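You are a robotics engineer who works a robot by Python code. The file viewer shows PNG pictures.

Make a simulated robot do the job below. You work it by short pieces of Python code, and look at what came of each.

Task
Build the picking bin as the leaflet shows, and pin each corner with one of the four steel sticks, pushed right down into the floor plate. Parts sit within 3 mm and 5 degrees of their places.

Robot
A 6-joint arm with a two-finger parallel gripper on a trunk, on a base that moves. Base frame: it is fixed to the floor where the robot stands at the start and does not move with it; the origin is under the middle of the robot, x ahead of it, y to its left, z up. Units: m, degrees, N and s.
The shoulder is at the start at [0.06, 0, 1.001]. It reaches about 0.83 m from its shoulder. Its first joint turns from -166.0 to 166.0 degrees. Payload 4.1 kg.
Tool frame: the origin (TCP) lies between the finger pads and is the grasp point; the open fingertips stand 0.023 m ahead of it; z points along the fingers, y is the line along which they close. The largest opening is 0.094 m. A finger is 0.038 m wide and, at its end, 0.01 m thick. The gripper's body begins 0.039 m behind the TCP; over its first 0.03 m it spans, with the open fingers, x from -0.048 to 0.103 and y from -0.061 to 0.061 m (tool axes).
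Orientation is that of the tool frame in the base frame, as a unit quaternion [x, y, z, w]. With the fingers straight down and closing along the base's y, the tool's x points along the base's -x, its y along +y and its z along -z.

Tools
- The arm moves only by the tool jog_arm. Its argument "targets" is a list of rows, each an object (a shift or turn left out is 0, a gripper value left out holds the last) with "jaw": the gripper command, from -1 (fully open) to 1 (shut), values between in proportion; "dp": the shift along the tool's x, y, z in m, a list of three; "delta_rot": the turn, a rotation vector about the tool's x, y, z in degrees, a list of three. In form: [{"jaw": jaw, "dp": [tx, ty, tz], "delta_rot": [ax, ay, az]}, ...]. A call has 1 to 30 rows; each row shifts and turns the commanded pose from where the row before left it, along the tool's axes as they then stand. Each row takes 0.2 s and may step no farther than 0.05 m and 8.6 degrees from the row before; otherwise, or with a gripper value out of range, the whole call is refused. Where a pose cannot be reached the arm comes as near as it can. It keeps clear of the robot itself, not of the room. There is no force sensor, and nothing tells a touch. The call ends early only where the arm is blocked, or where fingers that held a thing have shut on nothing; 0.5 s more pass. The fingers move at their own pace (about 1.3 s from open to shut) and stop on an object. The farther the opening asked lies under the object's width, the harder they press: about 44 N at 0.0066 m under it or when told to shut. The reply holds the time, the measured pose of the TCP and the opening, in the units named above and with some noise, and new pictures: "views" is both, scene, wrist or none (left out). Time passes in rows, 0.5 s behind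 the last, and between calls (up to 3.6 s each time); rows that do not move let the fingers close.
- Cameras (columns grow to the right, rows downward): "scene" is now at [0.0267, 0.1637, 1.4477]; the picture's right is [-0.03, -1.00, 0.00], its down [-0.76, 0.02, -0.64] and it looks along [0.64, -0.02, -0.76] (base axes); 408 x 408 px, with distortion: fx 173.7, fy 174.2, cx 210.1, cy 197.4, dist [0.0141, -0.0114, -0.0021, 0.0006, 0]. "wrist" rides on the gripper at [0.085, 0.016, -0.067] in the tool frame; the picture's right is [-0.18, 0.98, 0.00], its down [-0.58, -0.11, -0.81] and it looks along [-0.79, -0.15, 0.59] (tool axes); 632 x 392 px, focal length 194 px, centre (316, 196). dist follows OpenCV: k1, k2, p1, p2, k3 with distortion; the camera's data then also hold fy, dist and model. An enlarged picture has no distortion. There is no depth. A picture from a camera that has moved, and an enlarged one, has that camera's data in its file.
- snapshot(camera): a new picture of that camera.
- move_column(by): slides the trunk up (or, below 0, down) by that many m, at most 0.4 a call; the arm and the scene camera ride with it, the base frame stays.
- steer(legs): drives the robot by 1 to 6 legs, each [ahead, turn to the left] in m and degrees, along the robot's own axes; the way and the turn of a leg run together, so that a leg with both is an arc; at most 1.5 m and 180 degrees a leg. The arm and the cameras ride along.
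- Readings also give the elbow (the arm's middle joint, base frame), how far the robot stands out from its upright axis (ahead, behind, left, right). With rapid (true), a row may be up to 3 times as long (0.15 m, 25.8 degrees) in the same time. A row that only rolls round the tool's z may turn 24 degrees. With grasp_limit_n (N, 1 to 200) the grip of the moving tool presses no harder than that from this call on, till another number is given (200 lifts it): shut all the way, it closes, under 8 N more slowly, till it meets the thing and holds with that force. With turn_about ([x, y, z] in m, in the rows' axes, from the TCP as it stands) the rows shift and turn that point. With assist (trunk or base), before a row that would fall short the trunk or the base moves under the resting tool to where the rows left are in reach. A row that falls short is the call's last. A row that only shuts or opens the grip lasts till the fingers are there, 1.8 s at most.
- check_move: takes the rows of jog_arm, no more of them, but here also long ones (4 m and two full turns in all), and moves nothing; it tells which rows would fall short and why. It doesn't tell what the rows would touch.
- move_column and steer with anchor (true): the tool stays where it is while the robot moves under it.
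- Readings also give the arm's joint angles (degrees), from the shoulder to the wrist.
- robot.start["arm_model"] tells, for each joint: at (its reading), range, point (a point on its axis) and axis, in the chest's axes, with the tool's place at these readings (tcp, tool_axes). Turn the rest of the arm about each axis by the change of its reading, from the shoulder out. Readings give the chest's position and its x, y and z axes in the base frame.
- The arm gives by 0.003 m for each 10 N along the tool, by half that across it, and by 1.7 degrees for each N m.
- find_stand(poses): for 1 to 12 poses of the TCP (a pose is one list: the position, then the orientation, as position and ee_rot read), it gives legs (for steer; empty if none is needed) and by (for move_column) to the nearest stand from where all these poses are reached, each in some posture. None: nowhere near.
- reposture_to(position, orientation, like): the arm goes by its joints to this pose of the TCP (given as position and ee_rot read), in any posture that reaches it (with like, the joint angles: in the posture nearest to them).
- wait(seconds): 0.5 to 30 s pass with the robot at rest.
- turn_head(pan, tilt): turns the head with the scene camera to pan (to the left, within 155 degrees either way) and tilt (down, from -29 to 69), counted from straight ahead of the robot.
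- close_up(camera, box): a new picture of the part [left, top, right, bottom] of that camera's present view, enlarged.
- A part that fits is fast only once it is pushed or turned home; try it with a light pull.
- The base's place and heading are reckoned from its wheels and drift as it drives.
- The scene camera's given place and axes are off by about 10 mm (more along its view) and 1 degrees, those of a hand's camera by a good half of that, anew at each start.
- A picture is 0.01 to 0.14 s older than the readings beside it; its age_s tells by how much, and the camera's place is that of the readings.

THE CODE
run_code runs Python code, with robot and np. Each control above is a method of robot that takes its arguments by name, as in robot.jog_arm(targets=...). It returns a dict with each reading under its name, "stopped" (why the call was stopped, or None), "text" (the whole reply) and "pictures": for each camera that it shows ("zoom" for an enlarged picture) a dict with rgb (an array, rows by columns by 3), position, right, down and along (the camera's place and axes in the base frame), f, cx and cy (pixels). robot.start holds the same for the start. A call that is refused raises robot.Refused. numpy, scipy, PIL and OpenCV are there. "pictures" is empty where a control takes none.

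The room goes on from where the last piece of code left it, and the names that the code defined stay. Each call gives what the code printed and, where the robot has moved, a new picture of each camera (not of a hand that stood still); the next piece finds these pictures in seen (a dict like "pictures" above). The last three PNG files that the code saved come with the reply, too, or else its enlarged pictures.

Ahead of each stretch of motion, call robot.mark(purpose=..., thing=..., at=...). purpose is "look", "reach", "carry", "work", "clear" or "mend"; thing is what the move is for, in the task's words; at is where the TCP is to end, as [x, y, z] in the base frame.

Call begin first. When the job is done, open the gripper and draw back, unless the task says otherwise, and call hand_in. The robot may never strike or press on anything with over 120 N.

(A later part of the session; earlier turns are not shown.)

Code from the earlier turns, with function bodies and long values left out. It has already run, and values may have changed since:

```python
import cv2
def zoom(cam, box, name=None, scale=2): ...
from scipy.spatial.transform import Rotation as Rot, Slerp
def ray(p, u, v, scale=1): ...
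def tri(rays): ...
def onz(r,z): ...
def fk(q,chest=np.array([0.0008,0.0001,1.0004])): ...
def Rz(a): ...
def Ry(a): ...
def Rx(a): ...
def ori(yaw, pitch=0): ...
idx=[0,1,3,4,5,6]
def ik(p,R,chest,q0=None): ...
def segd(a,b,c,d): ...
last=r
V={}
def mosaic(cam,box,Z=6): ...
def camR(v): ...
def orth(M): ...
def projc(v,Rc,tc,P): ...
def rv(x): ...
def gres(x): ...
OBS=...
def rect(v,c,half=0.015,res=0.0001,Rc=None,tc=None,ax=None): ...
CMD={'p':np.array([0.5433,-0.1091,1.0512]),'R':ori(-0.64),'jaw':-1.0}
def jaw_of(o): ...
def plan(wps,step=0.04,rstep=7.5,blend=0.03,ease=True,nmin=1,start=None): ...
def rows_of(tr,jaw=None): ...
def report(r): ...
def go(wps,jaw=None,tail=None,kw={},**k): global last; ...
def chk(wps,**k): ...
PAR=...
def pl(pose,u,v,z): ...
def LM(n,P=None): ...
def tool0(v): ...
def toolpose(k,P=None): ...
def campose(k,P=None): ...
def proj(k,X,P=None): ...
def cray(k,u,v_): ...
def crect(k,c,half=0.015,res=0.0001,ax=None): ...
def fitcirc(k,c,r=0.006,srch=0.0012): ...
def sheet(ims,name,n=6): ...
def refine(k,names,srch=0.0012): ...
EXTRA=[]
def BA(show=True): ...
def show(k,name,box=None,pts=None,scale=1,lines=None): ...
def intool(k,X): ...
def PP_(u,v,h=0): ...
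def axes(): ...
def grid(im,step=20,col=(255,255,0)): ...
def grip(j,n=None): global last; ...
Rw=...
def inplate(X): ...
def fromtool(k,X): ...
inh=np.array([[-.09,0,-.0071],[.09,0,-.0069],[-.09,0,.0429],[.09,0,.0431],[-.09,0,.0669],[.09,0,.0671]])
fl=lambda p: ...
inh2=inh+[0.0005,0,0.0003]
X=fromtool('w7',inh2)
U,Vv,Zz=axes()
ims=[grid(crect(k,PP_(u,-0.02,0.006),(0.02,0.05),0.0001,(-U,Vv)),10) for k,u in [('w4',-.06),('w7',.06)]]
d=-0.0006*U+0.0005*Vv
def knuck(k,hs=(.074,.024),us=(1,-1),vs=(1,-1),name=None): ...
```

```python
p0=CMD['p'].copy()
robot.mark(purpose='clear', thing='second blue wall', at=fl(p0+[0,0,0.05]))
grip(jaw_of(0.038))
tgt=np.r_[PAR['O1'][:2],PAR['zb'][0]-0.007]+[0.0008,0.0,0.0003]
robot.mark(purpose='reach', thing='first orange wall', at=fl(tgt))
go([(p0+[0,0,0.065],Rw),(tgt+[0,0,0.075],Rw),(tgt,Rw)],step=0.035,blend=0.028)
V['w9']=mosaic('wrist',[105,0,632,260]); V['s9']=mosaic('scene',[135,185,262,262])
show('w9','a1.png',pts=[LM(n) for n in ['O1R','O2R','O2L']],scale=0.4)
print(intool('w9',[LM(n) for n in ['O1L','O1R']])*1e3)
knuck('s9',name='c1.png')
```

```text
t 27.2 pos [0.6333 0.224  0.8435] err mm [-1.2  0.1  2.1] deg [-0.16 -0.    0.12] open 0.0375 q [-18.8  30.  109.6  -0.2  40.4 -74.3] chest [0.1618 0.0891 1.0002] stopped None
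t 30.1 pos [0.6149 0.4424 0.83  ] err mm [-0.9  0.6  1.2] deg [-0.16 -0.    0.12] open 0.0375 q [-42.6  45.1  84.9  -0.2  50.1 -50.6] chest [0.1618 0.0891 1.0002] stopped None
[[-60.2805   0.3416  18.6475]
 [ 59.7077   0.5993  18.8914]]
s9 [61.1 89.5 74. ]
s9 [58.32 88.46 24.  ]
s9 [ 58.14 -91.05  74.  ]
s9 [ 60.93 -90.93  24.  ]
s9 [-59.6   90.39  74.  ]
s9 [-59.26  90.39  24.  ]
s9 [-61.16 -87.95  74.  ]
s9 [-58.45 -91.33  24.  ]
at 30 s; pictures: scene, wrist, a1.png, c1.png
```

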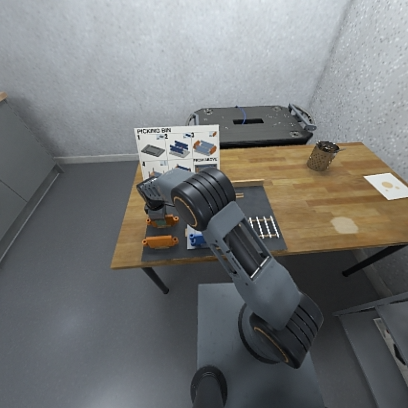

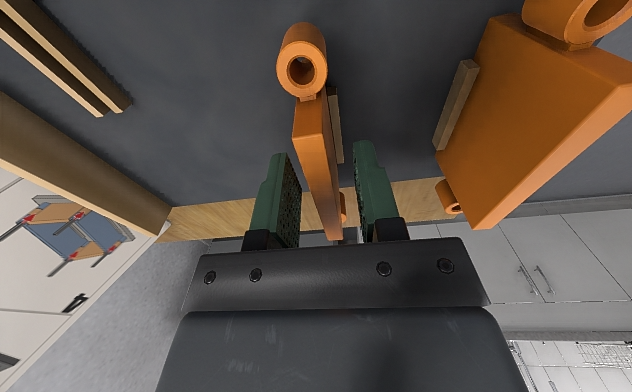

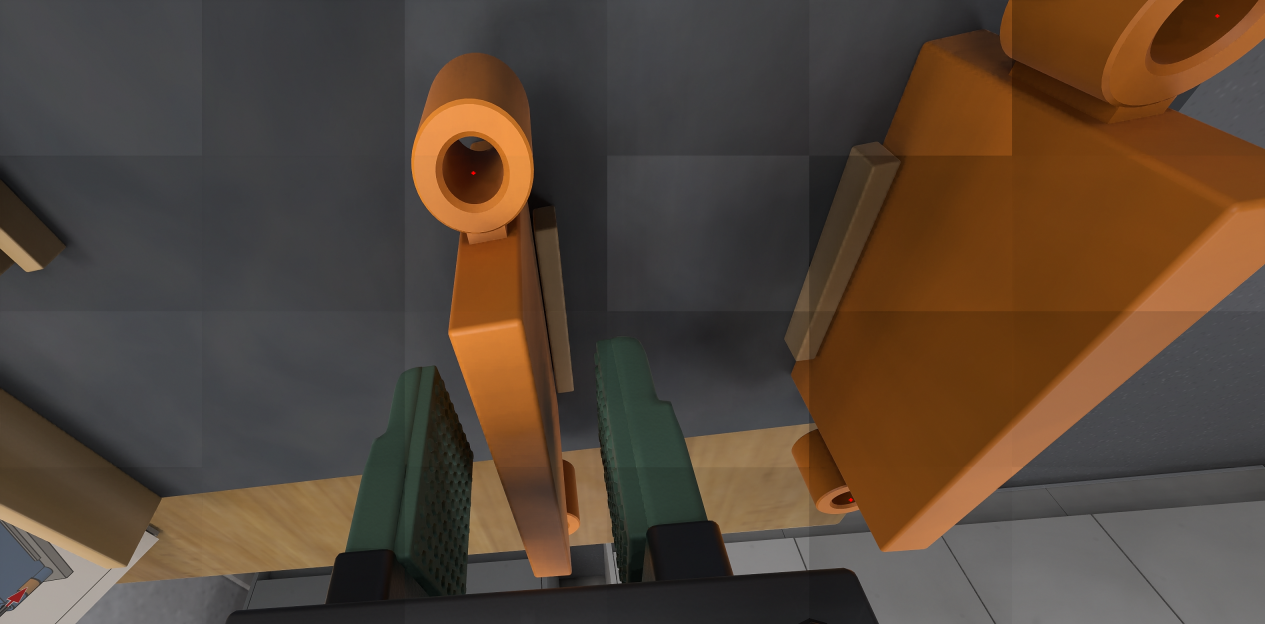

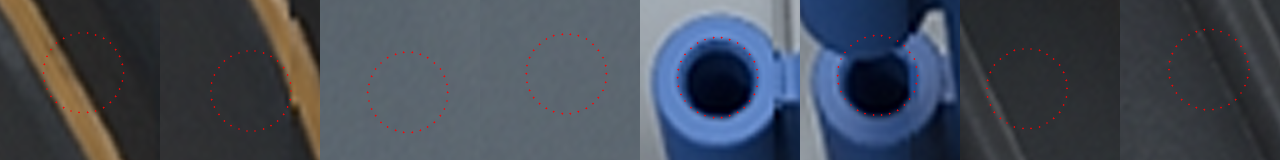

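```python
ims=refine('w9',['O1R','O2R','O2L'],srch=0.002); sheet(ims,'c1.png')
BA(['plate','zp','v_w9','O1','O2','zo']); inhO=intool('w9',[LM(n) for n in ['O1L','O1R']]); print(inhO*1e3)
U,Vv,Zz=axes(); YAW=np.degrees(PAR['plate'][2]); print(YAW)
grip(1,35)
if 0.008<last['opening']<0.015:
    hO=0.049+inhO[:,2].mean()
    Ro=ori(YAW-0.08)
    pB=PP_(0,0.1145,hO)+[0.0008,0,0]
    robot.mark(purpose='carry', thing='first orange wall', at=fl(PP_(0,0.09,hO)))
    p0=CMD['p'].copy()
    go([(p0+[0,0,0.05],Rw),(PP_(0.03,0.20,hO+0.075),ori(80)),(PP_(0.0,0.135,hO+0.06),Ro),(PP_(0.0008,0.122,hO+0.006),Ro),(pB,Ro)],step=0.03,blend=[0.02,0.02,0.02,0.006])
    V['w10']=mosaic('wrist',[0,0,530,260]); V['s10']=mosaic('scene',[160,185,262,262])
    show('w10','a1.png',pts=[PP_(.06*a,.09*b,h) for a in (1,-1) for b in (1,-1) for h in (.024,.074)]+[LM('cFL')],scale=0.45); show('s10','a2.png',scale=1.5)
```

```text
plate [574.63 220.08  43.53] +- [0.24 0.39 1.03]
zp [775.41] +- [0.71]
O1 [615.03 441.84  42.94] +- [0.38 0.46 4.15]
O2 [515.22 437.6   44.04] +- [0.34 0.47 2.21]
zo [810.79] +- [0.71]
v_w9 [-0.07 -0.15  0.06  0.4   0.39 -0.36] +- [0.29 0.25 0.25 1.34 1.63 1.45]
s1 rms 0.24 {}
w1 rms 0.32 {}
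w2 rms 0.47 {}
w3 rms 0.55 {}
w4 rms 0.30 {}
w5 rms 0.11 {}
w6 rms 0.17 {}
w9 rms 0.06 {}
[[-60.4757   0.2024  18.7423]
 [ 59.5094   0.436   18.9356]]
2.493920349392874
t 31.2 pos [0.6148 0.4427 0.8298] err mm [-1.   0.9  1. ] deg [-0.16 -0.    0.12] open 0.0115 q [-42.6  45.1  84.8  -0.2  50.2 -50.5] chest [0.1618 0.0891 1.0002] stopped None
t 35.2 pos [0.5705 0.3325 0.8445] err mm [ 0.  -2.   1.3] deg [ 0.23 -0.22 -0.01] open 0.0116 q [-35.6  28.6 111.7   0.1  39.4  32.5] chest [0.1619 0.0891 1.0002] stopped None
at 35 s; pictures: scene, wrist, c1.png, a1.png, a2.png
```

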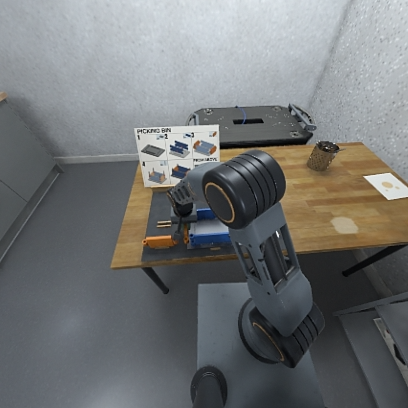

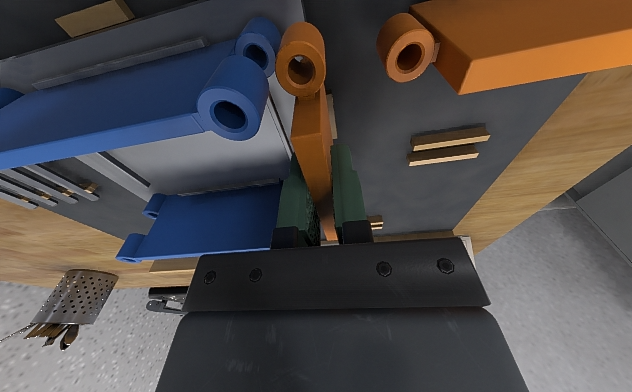

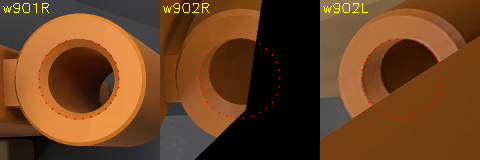

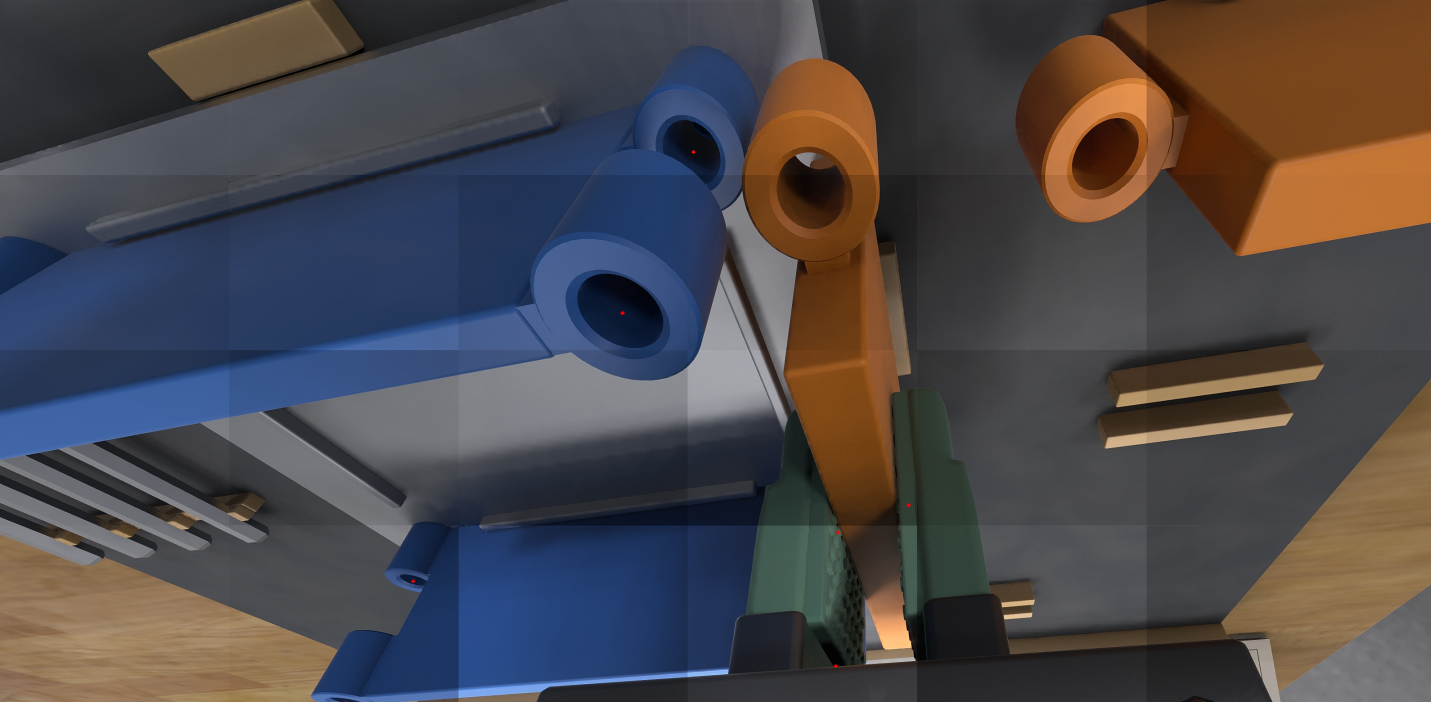

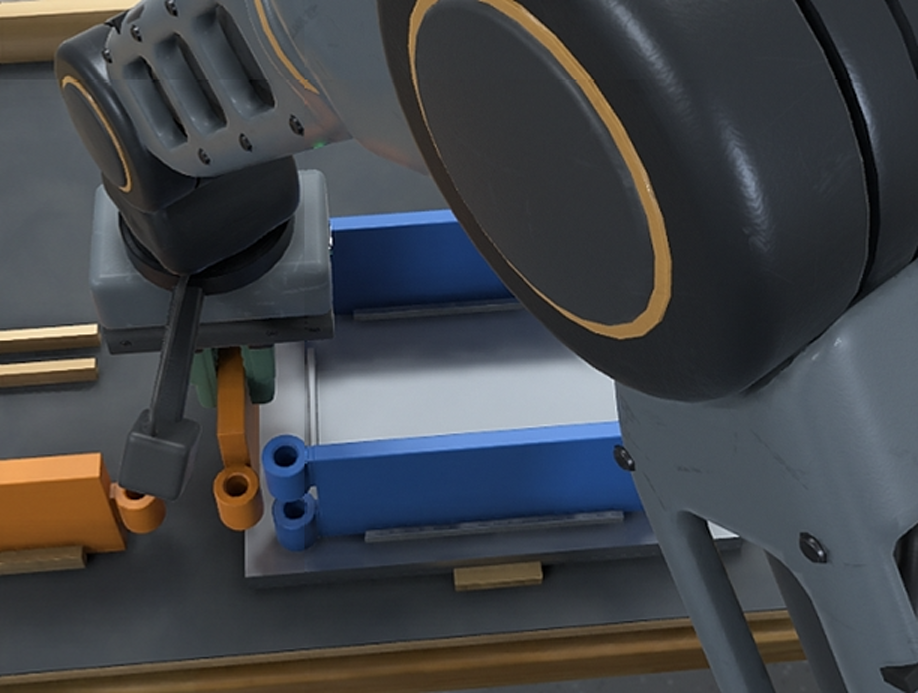

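```python
_LM=LM
PAR['WN']=np.array([0.0003,0.0004,0,0.]); PAR['WF']=np.array([0.0,0.0005,0,0.])
def LM(n,P=None):
    P=P or PAR
    if n[0]=='W':
        w=P[n[:2]]; h=0.074 if n[3]=='t' else 0.024; s=0.09 if n[2]=='L' else -0.09
        return pl(P['plate'],(0.06 if n[1]=='F' else -0.06)+w[0]-w[2]*s+w[3]*h,s+w[1],P['zp'][0]+h)
    return _LM(n,P)
EXTRA.append(lambda P:np.r_[P['WN']/[.001,.002,.01,.003],P['WF']/[.001,.002,.01,.003]])
ims=refine('w10',['WNLt','WNLl','WFRl','O2R'],srch=0.002)+refine('s8',['WNLt','WNRt','WFLt','WFRt','WFLl','WFRl'])+refine('w7',['WNLt','WNLl','O2R'],srch=0.002)
sheet(ims,'c1.png',7)
BA(['plate','zp','zm','v_w10','WN','WF','ct','cr'])
inhO=intool('w9',[LM(n) for n in ['O1L','O1R']]); X=fromtool('w10',inhO); print(inhO*1e3); print(inplate(X))
cc,im=fitcirc('w10',X[1]); print(inplate(cc)); cc,im=fitcirc('s10',X[1],srch=0.002); print('scene',inplate(cc))
print(inplate([LM('WNLt'),LM('WFLt')]))
```

```text
ct [ 7.2  -3.37  1.68] +- [0.3  0.18 0.64]
cr [ 3.78 -9.13  8.01] +- [0.53 0.83 1.02]
plate [574.57 219.67  43.32] +- [0.22 0.29 0.95]
zp [775.83] +- [0.66]
zm [762.02] +- [0.68]
WN [0.48 0.48 2.24 0.52] +- [0.26 0.19 2.3  1.78]
WF [ 0.26  0.57  1.51 -0.13] +- [0.27 0.21 2.37 2.81]
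v_w10 [ 0.14  0.67 -0.14 -1.36 -0.42 -0.51] +- [0.31 0.35 0.22 1.04 1.32 1.16]
s1 rms 0.23 {}
w1 rms 0.31 {}
w2 rms 0.47 {}
w3 rms 0.58 {}
w4 rms 0.28 {}
w5 rms 0.12 {}
w6 rms 0.13 {}
w9 rms 0.09 {}
w10 rms 0.29 {}
s8 rms 0.06 {}
w7 rms 0.08 {}
[[-60.065    0.2577  18.3749]
 [ 59.8978   0.5526  18.5644]]
[[ 61.19 113.8   49.95]
 [-58.77 114.25  49.19]]
[-58.99 113.67  49.19]
scene [-58.85 113.67  49.19]
[[-59.68  90.48  74.  ]
 [ 60.11  90.57  74.  ]]
at 35 s; pictures: c1.png
```

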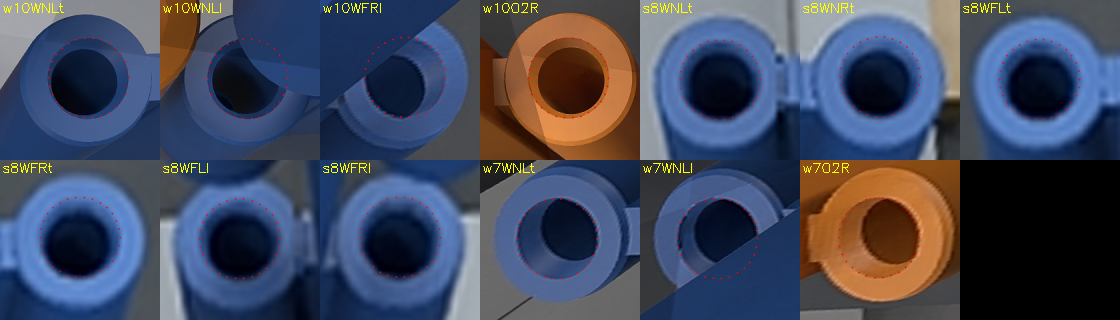

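```python
U,Vv,Zz=axes()
R1=Ry(0.28)@CMD['R']; p1=CMD['p']-0.0009*U-0.0003*Zz
go([(p1-0.002*Vv,R1),(p1-0.0237*Vv,R1)],step=0.005)
V['w11']=mosaic('wrist',[105,0,530,260]); V['s11']=mosaic('scene',[160,185,262,262])
show('w11','a1.png',scale=0.45)
ims=refine('w11',['WNLt','WFRl','O2R'],srch=0.002)
BA(['v_w11','WN','WF'])
inhO=np.array([[-.0598,0,.0184],[.0602,0,.0186]]); X=fromtool('w11',inhO); print(inplate(X)); sheet(ims,'c1.png')
knuck('s11',hs=(.074,),us=(-1,),vs=(1,))
```

```text
t 37.1 pos [0.5698 0.3103 0.8439] err mm [-0.8 -0.5  1. ] deg [ 0.11  0.07 -0.01] open 0.0116 q [-32.9  27.1 114.4   0.4  38.7  29.5] chest [0.1619 0.0891 1.0002] stopped None
WN [0.47 0.36 2.09 1.74] +- [0.26 0.19 2.29 1.75]
WF [ 0.29  0.55  1.72 -0.17] +- [0.26 0.21 2.32 2.81]
v_w11 [-0.17  0.41 -0.59 -0.65 -2.73 -1.28] +- [0.25 0.26 0.2  1.02 1.48 1.05]
s1 rms 0.23 {}
w1 rms 0.32 {}
w2 rms 0.47 {}
w3 rms 0.58 {}
w4 rms 0.28 {}
w5 rms 0.12 {}
w6 rms 0.12 {}
w9 rms 0.09 {}
w10 rms 0.40 {}
s8 rms 0.06 {}
w7 rms 0.12 {}
w11 rms 0.22 {}
[[ 59.87  90.61  49.07]
 [-60.13  90.81  49.11]]
s11 [-59.59  89.69  74.  ]
at 37 s; pictures: scene, wrist, a1.png, c1.png
```

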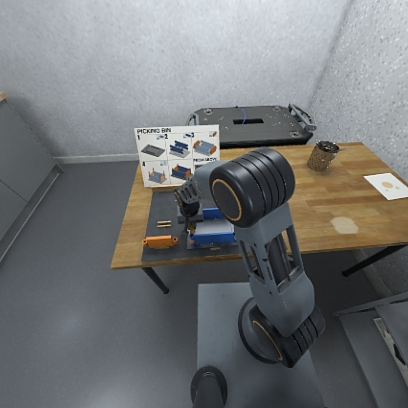

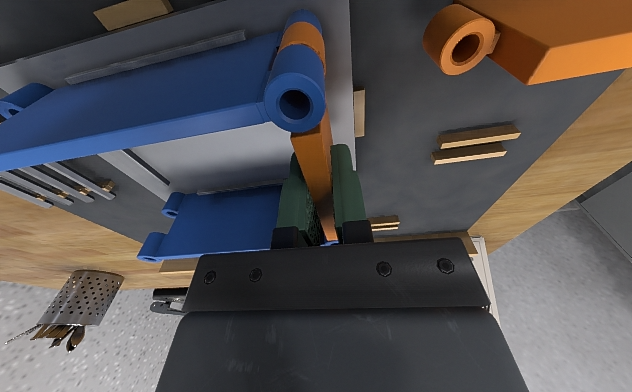

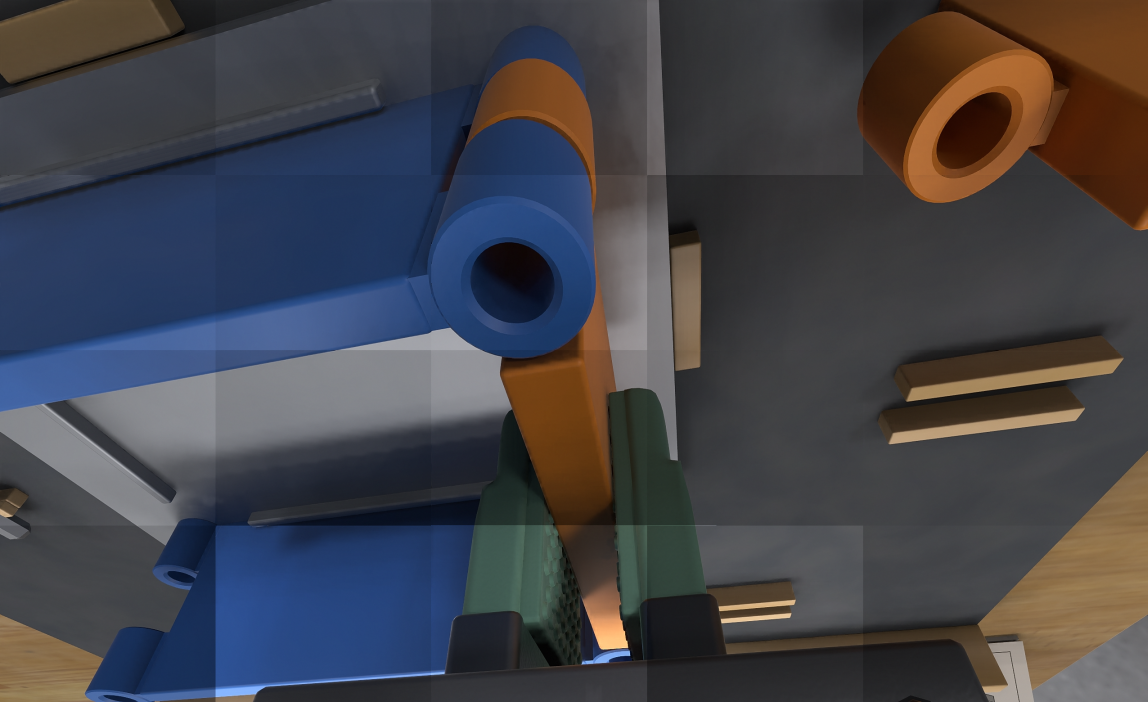

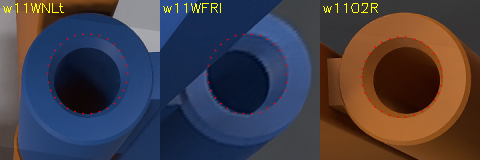

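```python
del OBS['w11']; del PAR['v_w11']; BA(['O2'])
p0=CMD['p'].copy()
robot.mark(purpose='clear', thing='first orange wall', at=fl(p0+[0,0,0.05]))
grip(jaw_of(0.038))
tgt=np.r_[PAR['O2'][:2],PAR['zb'][0]-0.007]+[0.0008,-0.0003,-0.0003]
robot.mark(purpose='reach', thing='second orange wall', at=fl(tgt))
go([(p0+[0,0,0.06],CMD['R']),(tgt+[0,0,0.065],Rw),(tgt,Rw)],step=0.035,blend=0.022)
V['w12']=mosaic('wrist',[105,0,530,260]); V['s12']=mosaic('scene',[135,185,262,262])
show('w12','a1.png',pts=[LM(n) for n in ['O2R','O2L']],scale=0.3); show('s12','a2.png',scale=1.3)
X=np.array([LM(n) for n in ['O2L','O2R']]); print(intool('w12',X)*1e3)
cc,im=fitcirc('w12',X[1],srch=0.002); print(intool('w12',cc)*1e3)
knuck('s12',hs=(.074,),vs=(1,))
```

```text
O2 [515.21 437.01  44.8 ] +- [0.28 0.33 2.06]
s1 rms 0.23 {}
w1 rms 0.31 {}
w2 rms 0.47 {}
w3 rms 0.58 {}
w4 rms 0.28 {}
w5 rms 0.12 {}
w6 rms 0.13 {}
w9 rms 0.09 {}
w10 rms 0.29 {}
s8 rms 0.06 {}
w7 rms 0.08 {}
t 37.8 pos [0.5699 0.3103 0.8439] err mm [-0.7 -0.5  1. ] deg [ 0.11  0.07 -0.01] open 0.0375 q [-32.9  27.1 114.4   0.4  38.7  29.5] chest [0.1618 0.0891 1.0002] stopped None
t 41.8 pos [0.5156 0.4352 0.8286] err mm [-0.4 -1.5 -0.1] deg [0.08 0.08 0.12] open 0.0375 q [-50.4  34.6 104.6   0.2  40.8 -42.9] chest [0.1619 0.0892 1.0002] stopped None
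[[-61.4947   1.2592  18.2219]
 [ 58.4682   1.0532  18.0051]]
[59.0019  0.8522 18.0038]
s12 [58.29 92.09 74.  ]
s12 [-61.74  91.87  74.  ]
at 42 s; pictures: scene, wrist, a1.png, a2.png
```

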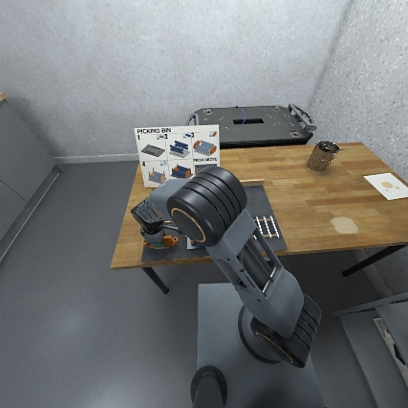

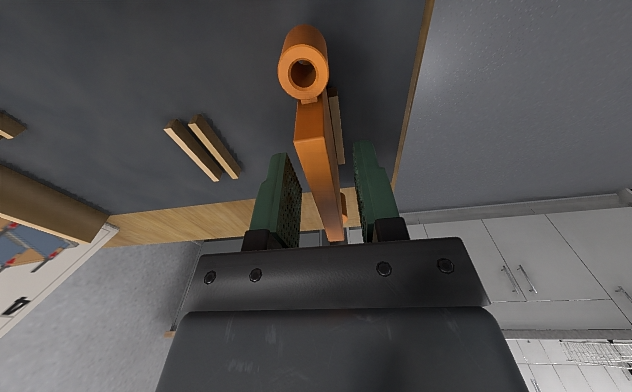

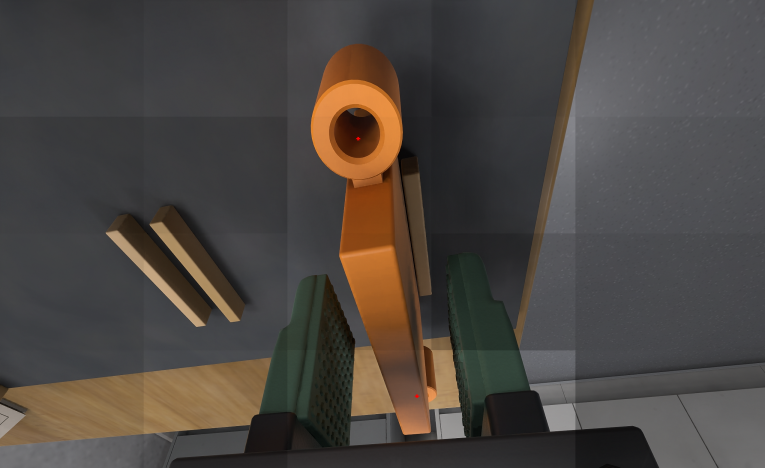

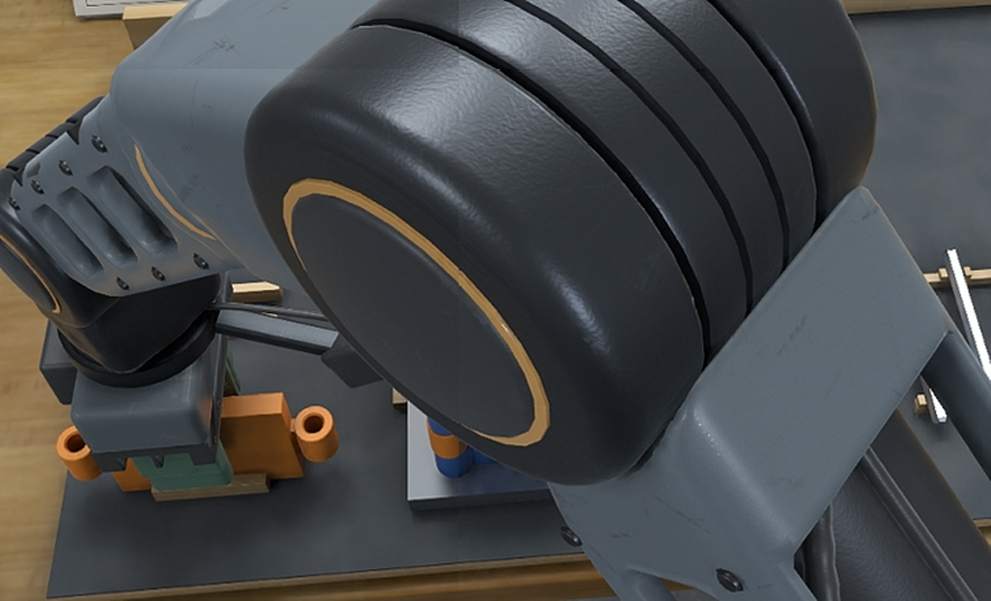

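```python
U,Vv,Zz=axes(); YAW=np.degrees(PAR['plate'][2])
grip(1,35)
if 0.008<last['opening']<0.015:
    hO=0.049+0.018
    Ro=Ry(0.1)@ori(YAW)
    pB=PP_(-0.0007,-0.1145,hO)
    robot.mark(purpose='carry', thing='second orange wall', at=fl(PP_(0,-0.09,hO)))
    p0=CMD['p'].copy()
    go([(p0+[0,0,0.125],Rw),(PP_(0.0,-0.135,hO+0.11),Ro),(PP_(-0.0007,-0.122,hO+0.006),Ro),(pB,Ro)],step=0.035,blend=[0.035,0.035,0.006])
    V['w13']=mosaic('wrist',[0,0,632,260]); V['s13']=mosaic('scene',[170,185,292,262])
    show('w13','a1.png',pts=[PP_(.06*a,.09*b,h) for a in (1,-1) for b in (1,-1) for h in (.024,.074)]+[LM('cFR')],scale=0.45); show('s13','a2.png',scale=1.5)
```

```text
t 43.1 pos [0.5153 0.4352 0.8293] err mm [-0.7 -1.5  0.6] deg [0.08 0.08 0.12] open 0.0117 q [-50.3  34.5 104.7   0.2  40.8 -42.9] chest [0.1618 0.0891 1.0002] stopped None
t 48.2 pos [0.5784 0.1048 0.843 ] err mm [-0.4 -0.4  0.2] deg [-0.    0.01 -0.19] open 0.0116 q [ -3.1  20.  126.6   0.3  33.4  -0.1] chest [0.1618 0.0891 1.0002] stopped None
at 48 s; pictures: scene, wrist, a1.png, a2.png
```

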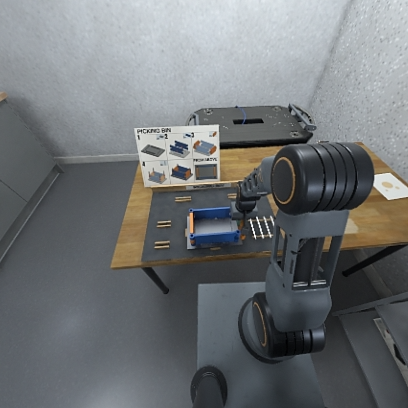

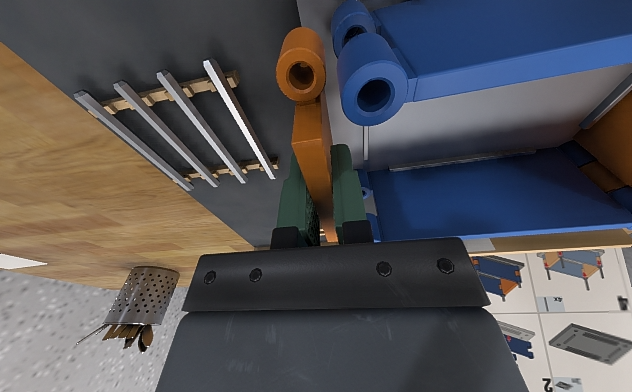

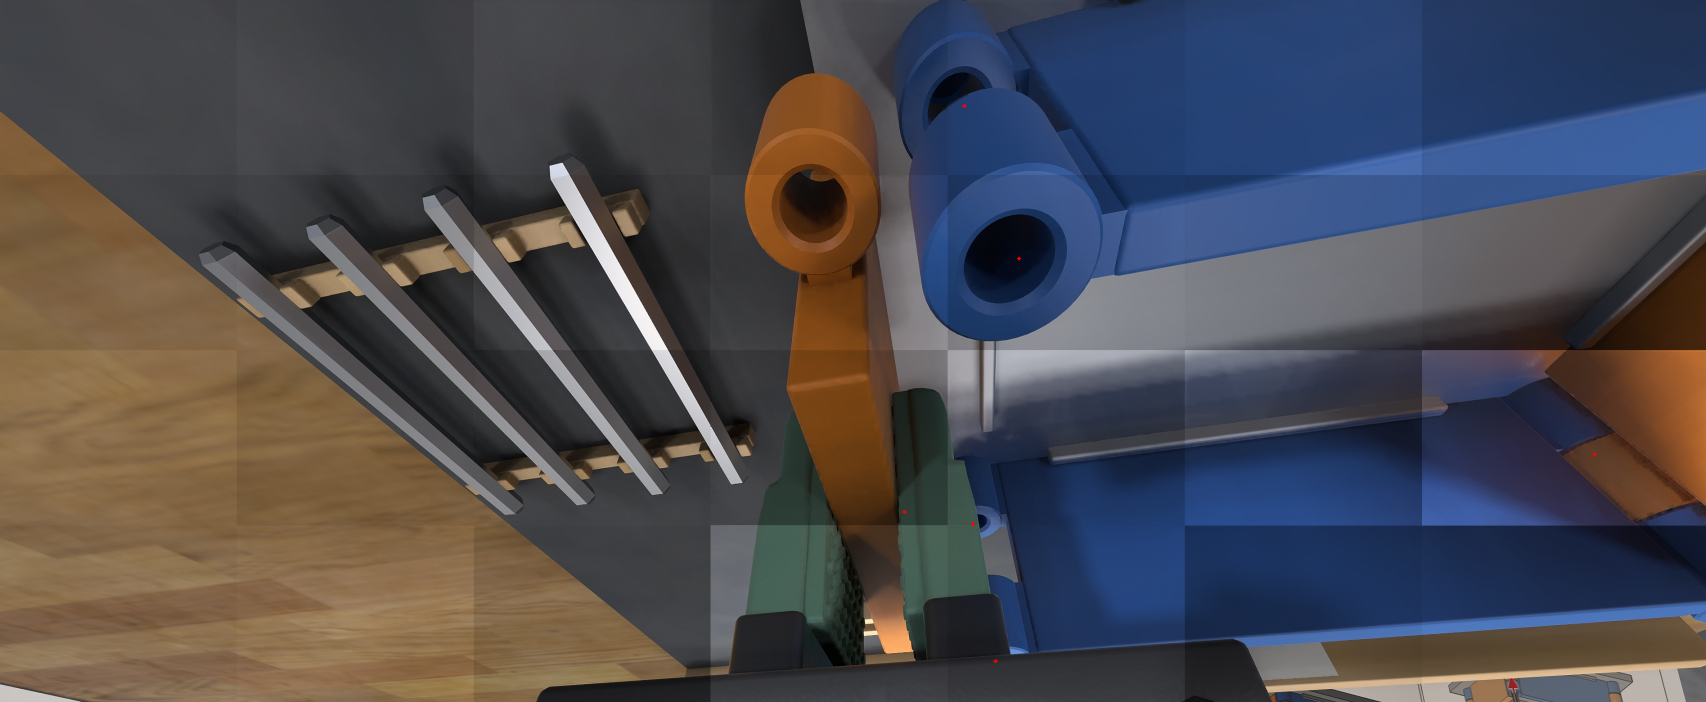

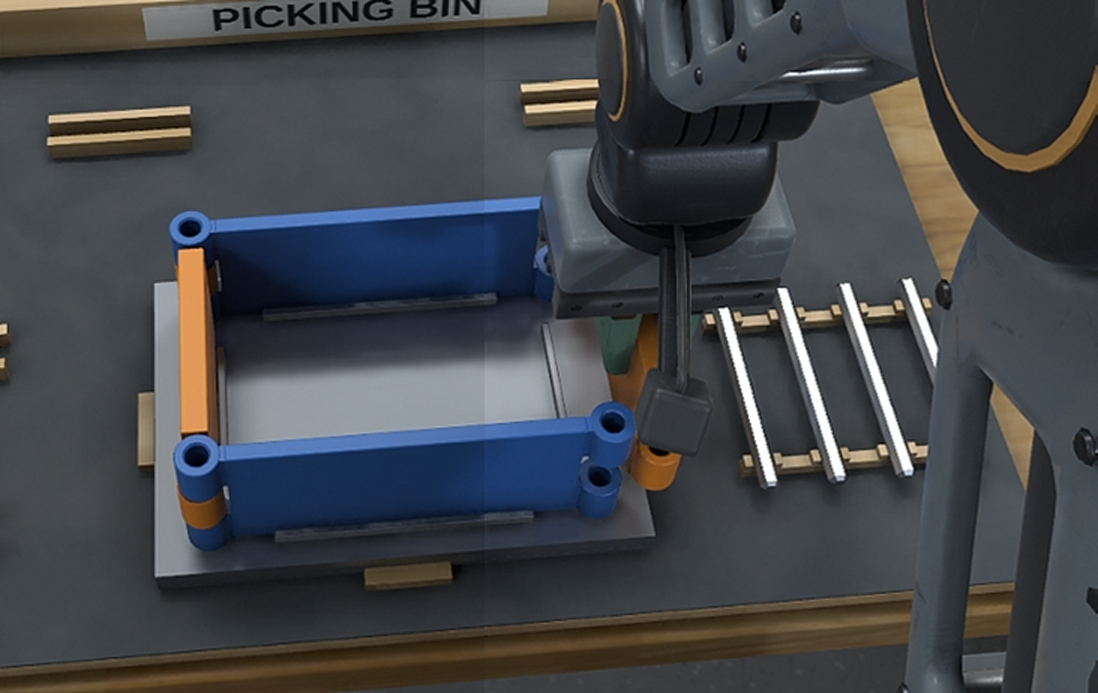

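```python
knuck('s13',hs=(.074,),vs=(1,)); knuck('s13',us=(-1,),vs=(-1,))
inhO=np.array([[-.061,0,.0182],[.059,0,.018]]); X=fromtool('w13',inhO); print(inplate(X))
cc,im=fitcirc('w13',X[1]); print('orange',inplate(cc))
knuck('w13',us=(-1,),vs=(-1,),name='c1.png')
# sticks: top view at top-face height
U,Vv,Zz=axes()
c=PP_(0,-0.225,0.0)
ims=[grid(crect(k,c,(0.065,0.065),0.0002,(-Vv,-U)),10) for k in ['s1','w1','w13']]
sheet(ims,'c2.png')
```

```text
s13 [60.1  90.36 74.  ]
s13 [-59.67  89.65  74.  ]
s13 [-59.12 -89.98  74.  ]
s13 [-58.99 -90.31  24.  ]
[[  60.   -115.27   49.05]
 [ -60.   -114.88   49.32]]
orange [ -59.26 -115.02   49.32]
w13 [-59.27 -90.88  74.  ]
w13 [-59.32 -91.01  24.  ]
at 48 s; pictures: c1.png, c2.png
```

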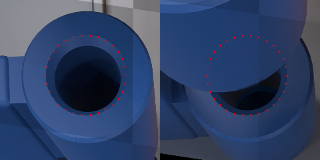

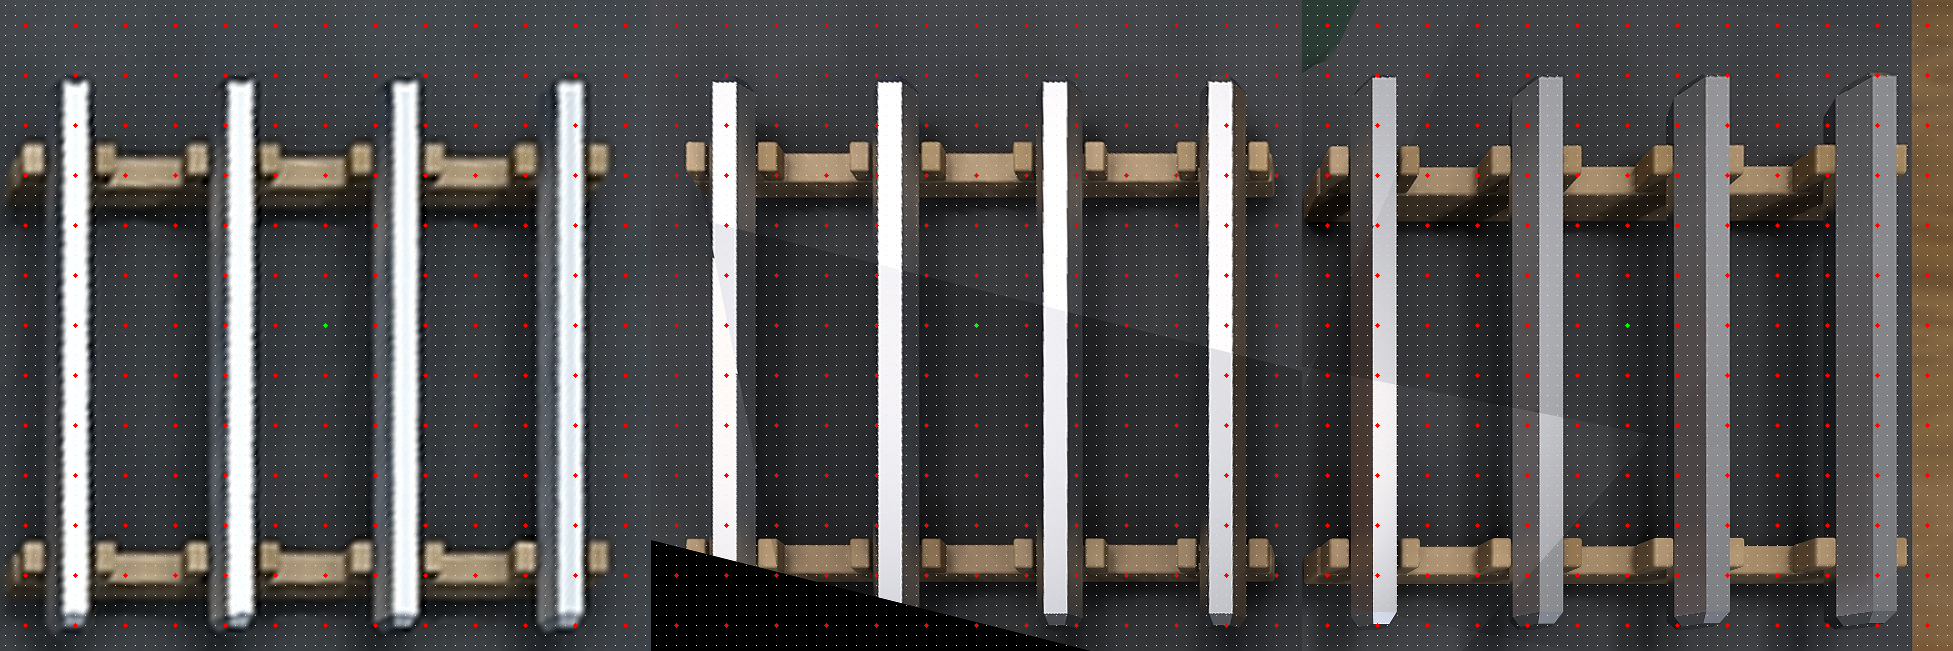

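```python
p1=CMD['p']-0.0003*U; R1=Rz(0.15)@CMD['R']
go([(p1+0.002*Vv,R1),(p1+0.0245*Vv,R1)],step=0.005)
V['w14']=mosaic('wrist',[0,0,632,260]); V['s14']=mosaic('scene',[170,185,292,262])
show('w14','a1.png',scale=0.45); show('s14','a2.png',scale=1.5)
knuck('s14',hs=(.074,),vs=(1,)); X=fromtool('w14',inhO+[-0.0007,0,0]); print(inplate(X)); knuck('w14',hs=(.074,),us=(-1,),vs=(-1,))
```

```text
t 49.9 pos [0.5776 0.1286 0.8429] err mm [ 0.1 -1.1  0.1] deg [ 0.11 -0.1   0.12] open 0.0116 q [ -7.   20.1 126.5   0.2  33.3   3.5] chest [0.1618 0.089  1.0001] stopped None
s14 [60.08 90.35 74.  ]
s14 [-59.72  89.63  74.  ]
[[ 61.33 -90.52  49.25]
 [-58.67 -91.05  49.34]]
w14 [-58.29 -90.49  74.  ]
at 50 s; pictures: scene, wrist, a1.png, a2.png
```

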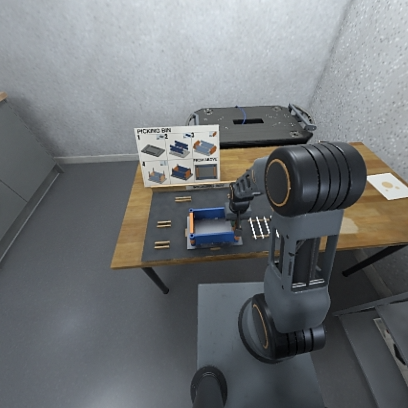

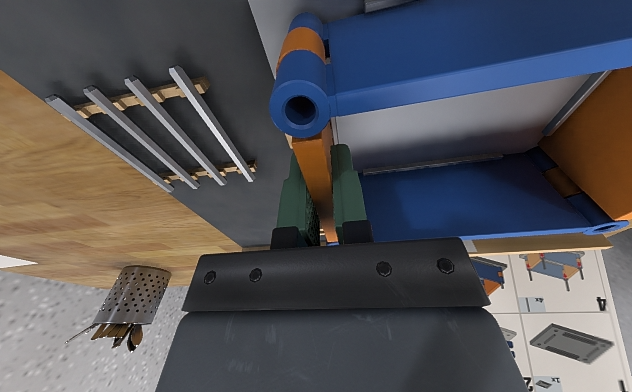

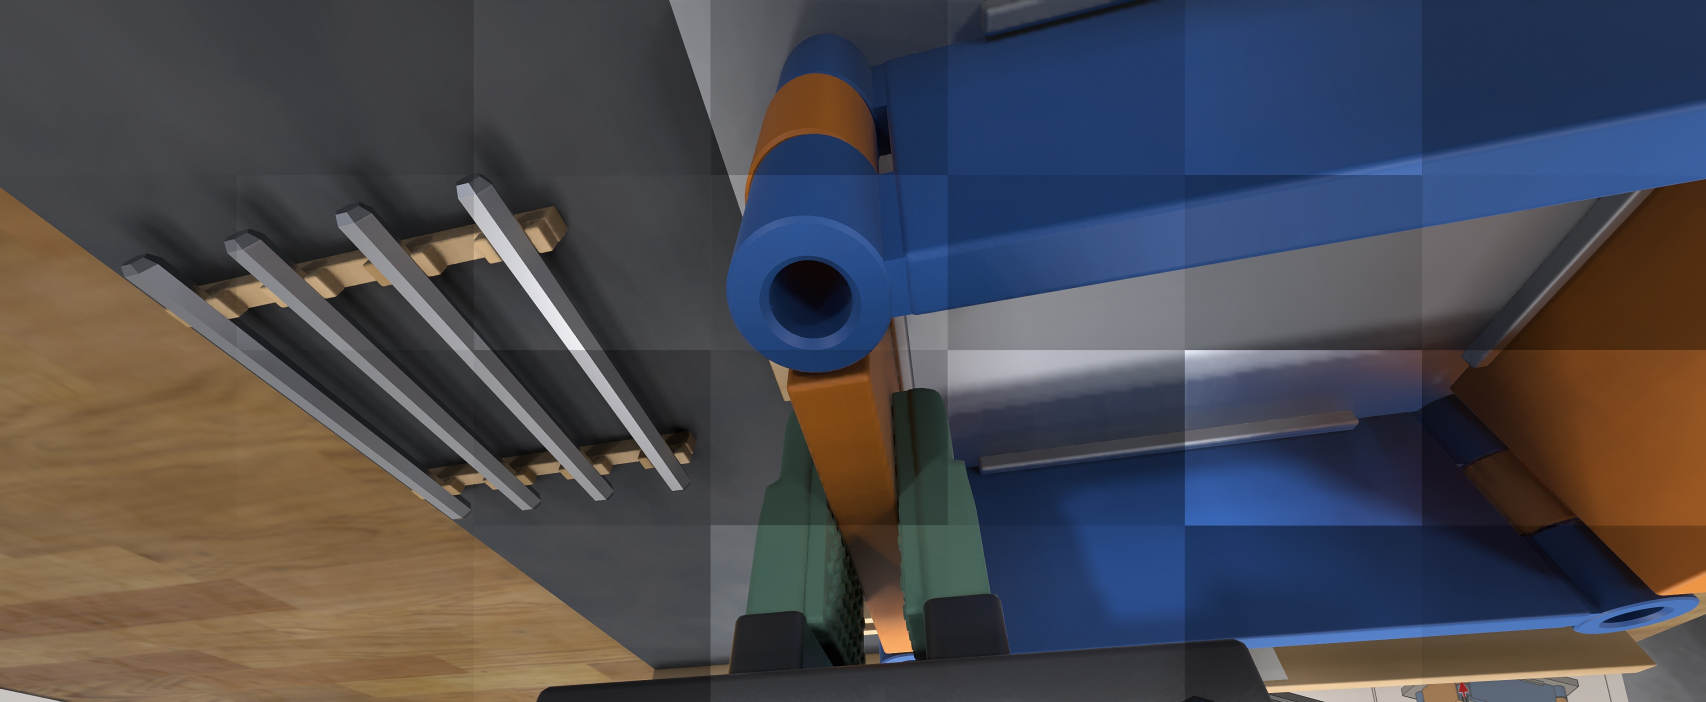

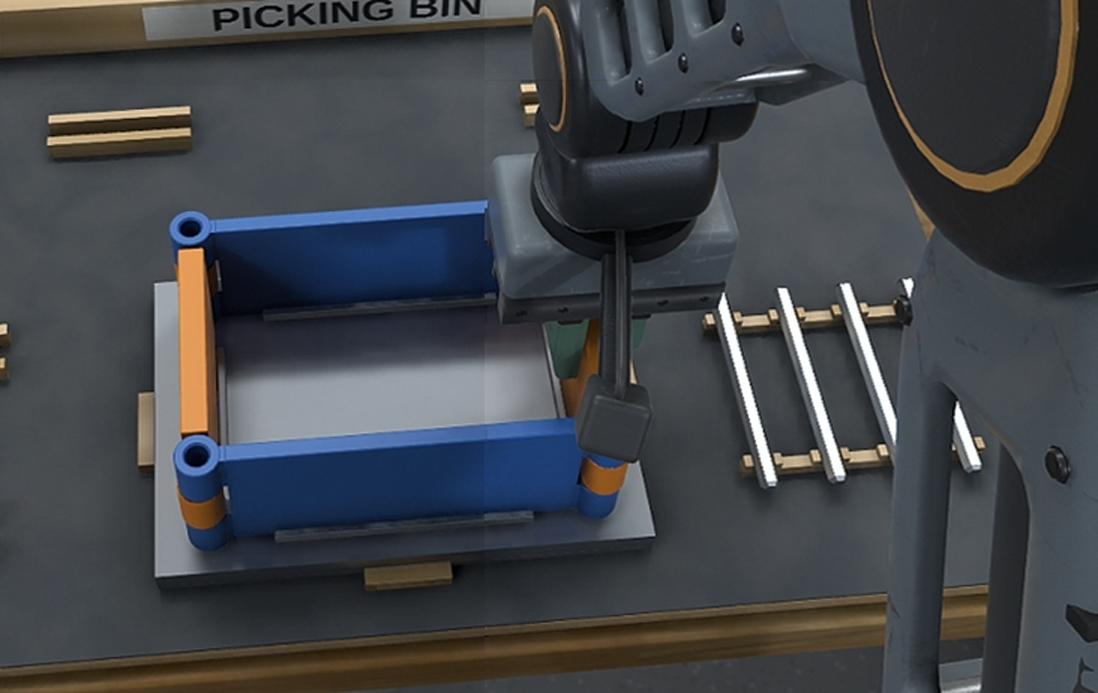

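```python
U,Vv,Zz=axes(); c=PP_(0,-0.225,0.0)
def frompanel(k,x,y,c=c,res=0.0002,n=325): return tuple(proj(k,c-(x-n)*res*Vv-(y-n)*res*U)[0])
new={}
for k,xs,yf,yn in [('s1',[75.5,240,405,570],[80.5]*4,[613]*4),('w1',[73.5,239,404,569.5],[82]*4,[None,None,613,613]),('w13',[83,249,415.5,582],[77,76.5,76,75.5],[611.5,611.5,611,611])]:
    for i in range(4):
        new[(k,'K%df'%i)]=frompanel(k,xs[i],yf[i])
        if yn[i]: new[(k,'K%dn'%i)]=frompanel(k,xs[i],yn[i])
for k,x,y in [('s1',197,158),('w1',208,156),('w13',199,160.5)]: new[(k,'peg')]=frompanel(k,x,y)
for (k,n),uv in new.items(): OBS.setdefault(k,{})[n]=uv
PAR['SK']=np.array([0.0488,-0.0575,-0.175,-0.033,0.0007]); PAR['pt_peg']=PP_(0.0335,-0.2,-0.003)
PAR['pt_NR2']=PP_(-0.0593,-0.0902,0.074); PAR['pt_FL2']=PP_(0.06,0.0903,0.074)
_LM2=LM
def LM(n,P=None):
    P=P or PAR
    if n[0]=='K':
        s=P['SK']; return pl(P['plate'],s[0] if n[2]=='f' else s[1],s[2]+s[3]*int(n[1]),P['zp'][0]+s[4])
    return _LM2(n,P)
refine('w13',['NR2'],srch=0.002); refine('s13',['NR2','FL2'])
EXTRA.append(lambda P:[(P['pt_NR2'][2]-P['zp'][0]-.074)/.0001,(P['pt_FL2'][2]-P['zp'][0]-.074)/.0001])
BA(['SK','v_w13','plate','zp','zm','ct']); print(inplate(LM('peg')))
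ch=np.array([0.1618,0.0891,1.0002]); cam=V['s1']['position']
AL=57.
def stick_in_tool(al,s0,nc):
    # s0: where the fingertip edge crosses the stick axis; nc: depth of finger corner under the axis
    a=np.radians(al); d=np.array([np.cos(a),0,np.sin(a)])
    X=np.array([-0.019+nc/np.sin(a),0,0.023]); return X-s0*d,d
top,d=stick_in_tool(AL,0.012,0.008); print(top,d,'low corner s',(np.array([.019,0,.023])-top)@d)
def pickpose(i,al=AL):
    R=ori(YAW,al); return LM('K%df'%i)+0.003*U-0.004*Zz-R@top,R
for i in (0,3):
    p,R=pickpose(i); q,e=ik(p,R,ch); print(i,p,np.round(q[idx]),round(e,4),R@d)
for n,psis in [('NR',[70,90]),('FR',[70,90]),('FL',[45,135,-90]),('NL',[45,135,-90])]:
    for psi in psis:
        R=ori(YAW+psi,AL-90); out=''
        p0,R0_=pickpose(2); q,_=ik(p0,R0_,ch); qs=[]
        pe=LM(n)+[0,0,0.074+0.12]-R@top
        for t,Rr in zip(np.linspace(0,1,12),Slerp([0,1],Rot.from_matrix([R0_,R]))(np.linspace(0,1,12)).as_matrix()):
            q,e=ik((p0+[0,0,.12])*(1-t)+(pe+[0,0,.03])*t,Rr,ch,q); qs.append(np.r_[q[idx],e])
        qs=np.array(qs)
        for h in (0.12,0.026):
            q,e=ik(LM(n)+[0,0,0.074+h]-R@top,R,ch,q); _,_,pts=fk(q,ch); T=LM(n)+[0,0,.074]
            out+=' %s e%.3f occ %.3f'%(np.round(q[idx]),e,min(segd(cam,T,pts[1],pts[3]),segd(cam,T,pts[3],pts[4]),segd(cam,T,pts[4],pts[5])))
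        print(n,psi,out,'min q6',np.round(qs[:,4].min()),'maxe',np.round(qs[:,6].max(),3))
```

```text
ct [ 7.41 -3.31  1.46] +- [0.26 0.17 0.63]
plate [574.48 219.4   43.39] +- [0.21 0.25 0.9 ]
zp [776.05] +- [0.64]
zm [762.25] +- [0.66]
SK [  48.3   -57.79 -174.96  -32.97    0.69] +- [0.25 0.19 0.17 0.06 0.36]
v_w13 [-0.02  0.61 -0.15  1.62  0.67 -0.68] +- [0.25 0.31 0.29 1.34 1.1  0.9 ]
s1 rms 0.21 {}
w1 rms 0.28 {}
w2 rms 0.47 {}
w3 rms 0.57 {}
w4 rms 0.29 {}
w5 rms 0.14 {}
w6 rms 0.14 {}
w9 rms 0.09 {}
w10 rms 0.29 {}
s8 rms 0.07 {}
w7 rms 0.08 {}
w13 rms 0.17 {}
s13 rms 0.20 {}
[  35.18 -200.67   -2.95]
[-0.016   0.      0.0129] [0.5446 0.     0.8387] low corner s 0.027501022584990948
0 [0.6355 0.0469 0.7932] [  4.  65.  70.  -5. 102.  -4.] 0.0 [-0.9991 -0.0433 -0.    ]
3 [ 0.6398 -0.0519  0.7932] [ 13.  68.  63. -14. 105. -12.] 0.0 [-0.9991 -0.0433 -0.    ]
NR 70  [  16.   -8.  139.   41.   56. -114.] e0.000 occ 0.142 [  16.    8.  144.   55.   42. -134.] e0.000 occ 0.137 min q6 60.0 maxe 0.0
NR 90  [  15.   -1.  131.   35.   65. -127.] e0.000 occ 0.139 [  15.   13.  136.   42.   51. -140.] e0.000 occ 0.134 min q6 68.0 maxe 0.0
FR 70  [  10.   12.  116.   41.   55. -108.] e0.000 occ 0.143 [  10.   23.  120.   50.   45. -122.] e0.000 occ 0.140 min q6 59.0 maxe 0.0
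FR 90  [  10.   18.  107.   35.   67. -120.] e0.000 occ 0.141 [  10.   28.  111.   40.   56. -130.] e0.000 occ 0.138 min q6 71.0 maxe 0.0
FL 45  [-23.   7. 122.  34.  24. -53.] e0.000 occ 0.115 [-22.  19. 126.  73.  14. -94.] e0.000 occ 0.082 min q6 29.0 maxe 0.0
FL 135  [ -16.   33.   85.   28.   82. -130.] e0.000 occ 0.141 [ -16.   41.   88.   29.   72. -136.] e0.000 occ 0.137 min q6 86.0 maxe 0.0
FL -90  [-40.  35.  81. -26.  86. 134.] e0.000 occ 0.056 [-40.  43.  85. -26.  75. 140.] e0.000 occ 0.044 min q6 78.0 maxe 0.0
NL 45  [-32. -12. 143.  26.  19. -38.] e0.000 occ 0.087 [ -32.    5.  147.  104.    9. -118.] e0.031 occ 0.071 min q6 25.0 maxe 0.0
NL 135  [ -20.   14.  113.   31.   72. -132.] e0.000 occ 0.148 [ -20.   25.  117.   34.   60. -140.] e0.000 occ 0.142 min q6 76.0 maxe 0.0
NL -90  [-50.  20. 105. -22.  82. 146.] e0.000 occ 0.063 [-50.  30. 108. -23.  69. 151.] e0.000 occ 0.055 min q6 73.0 maxe 0.0
at 50 s; pictures: none, as the robot has not moved
```

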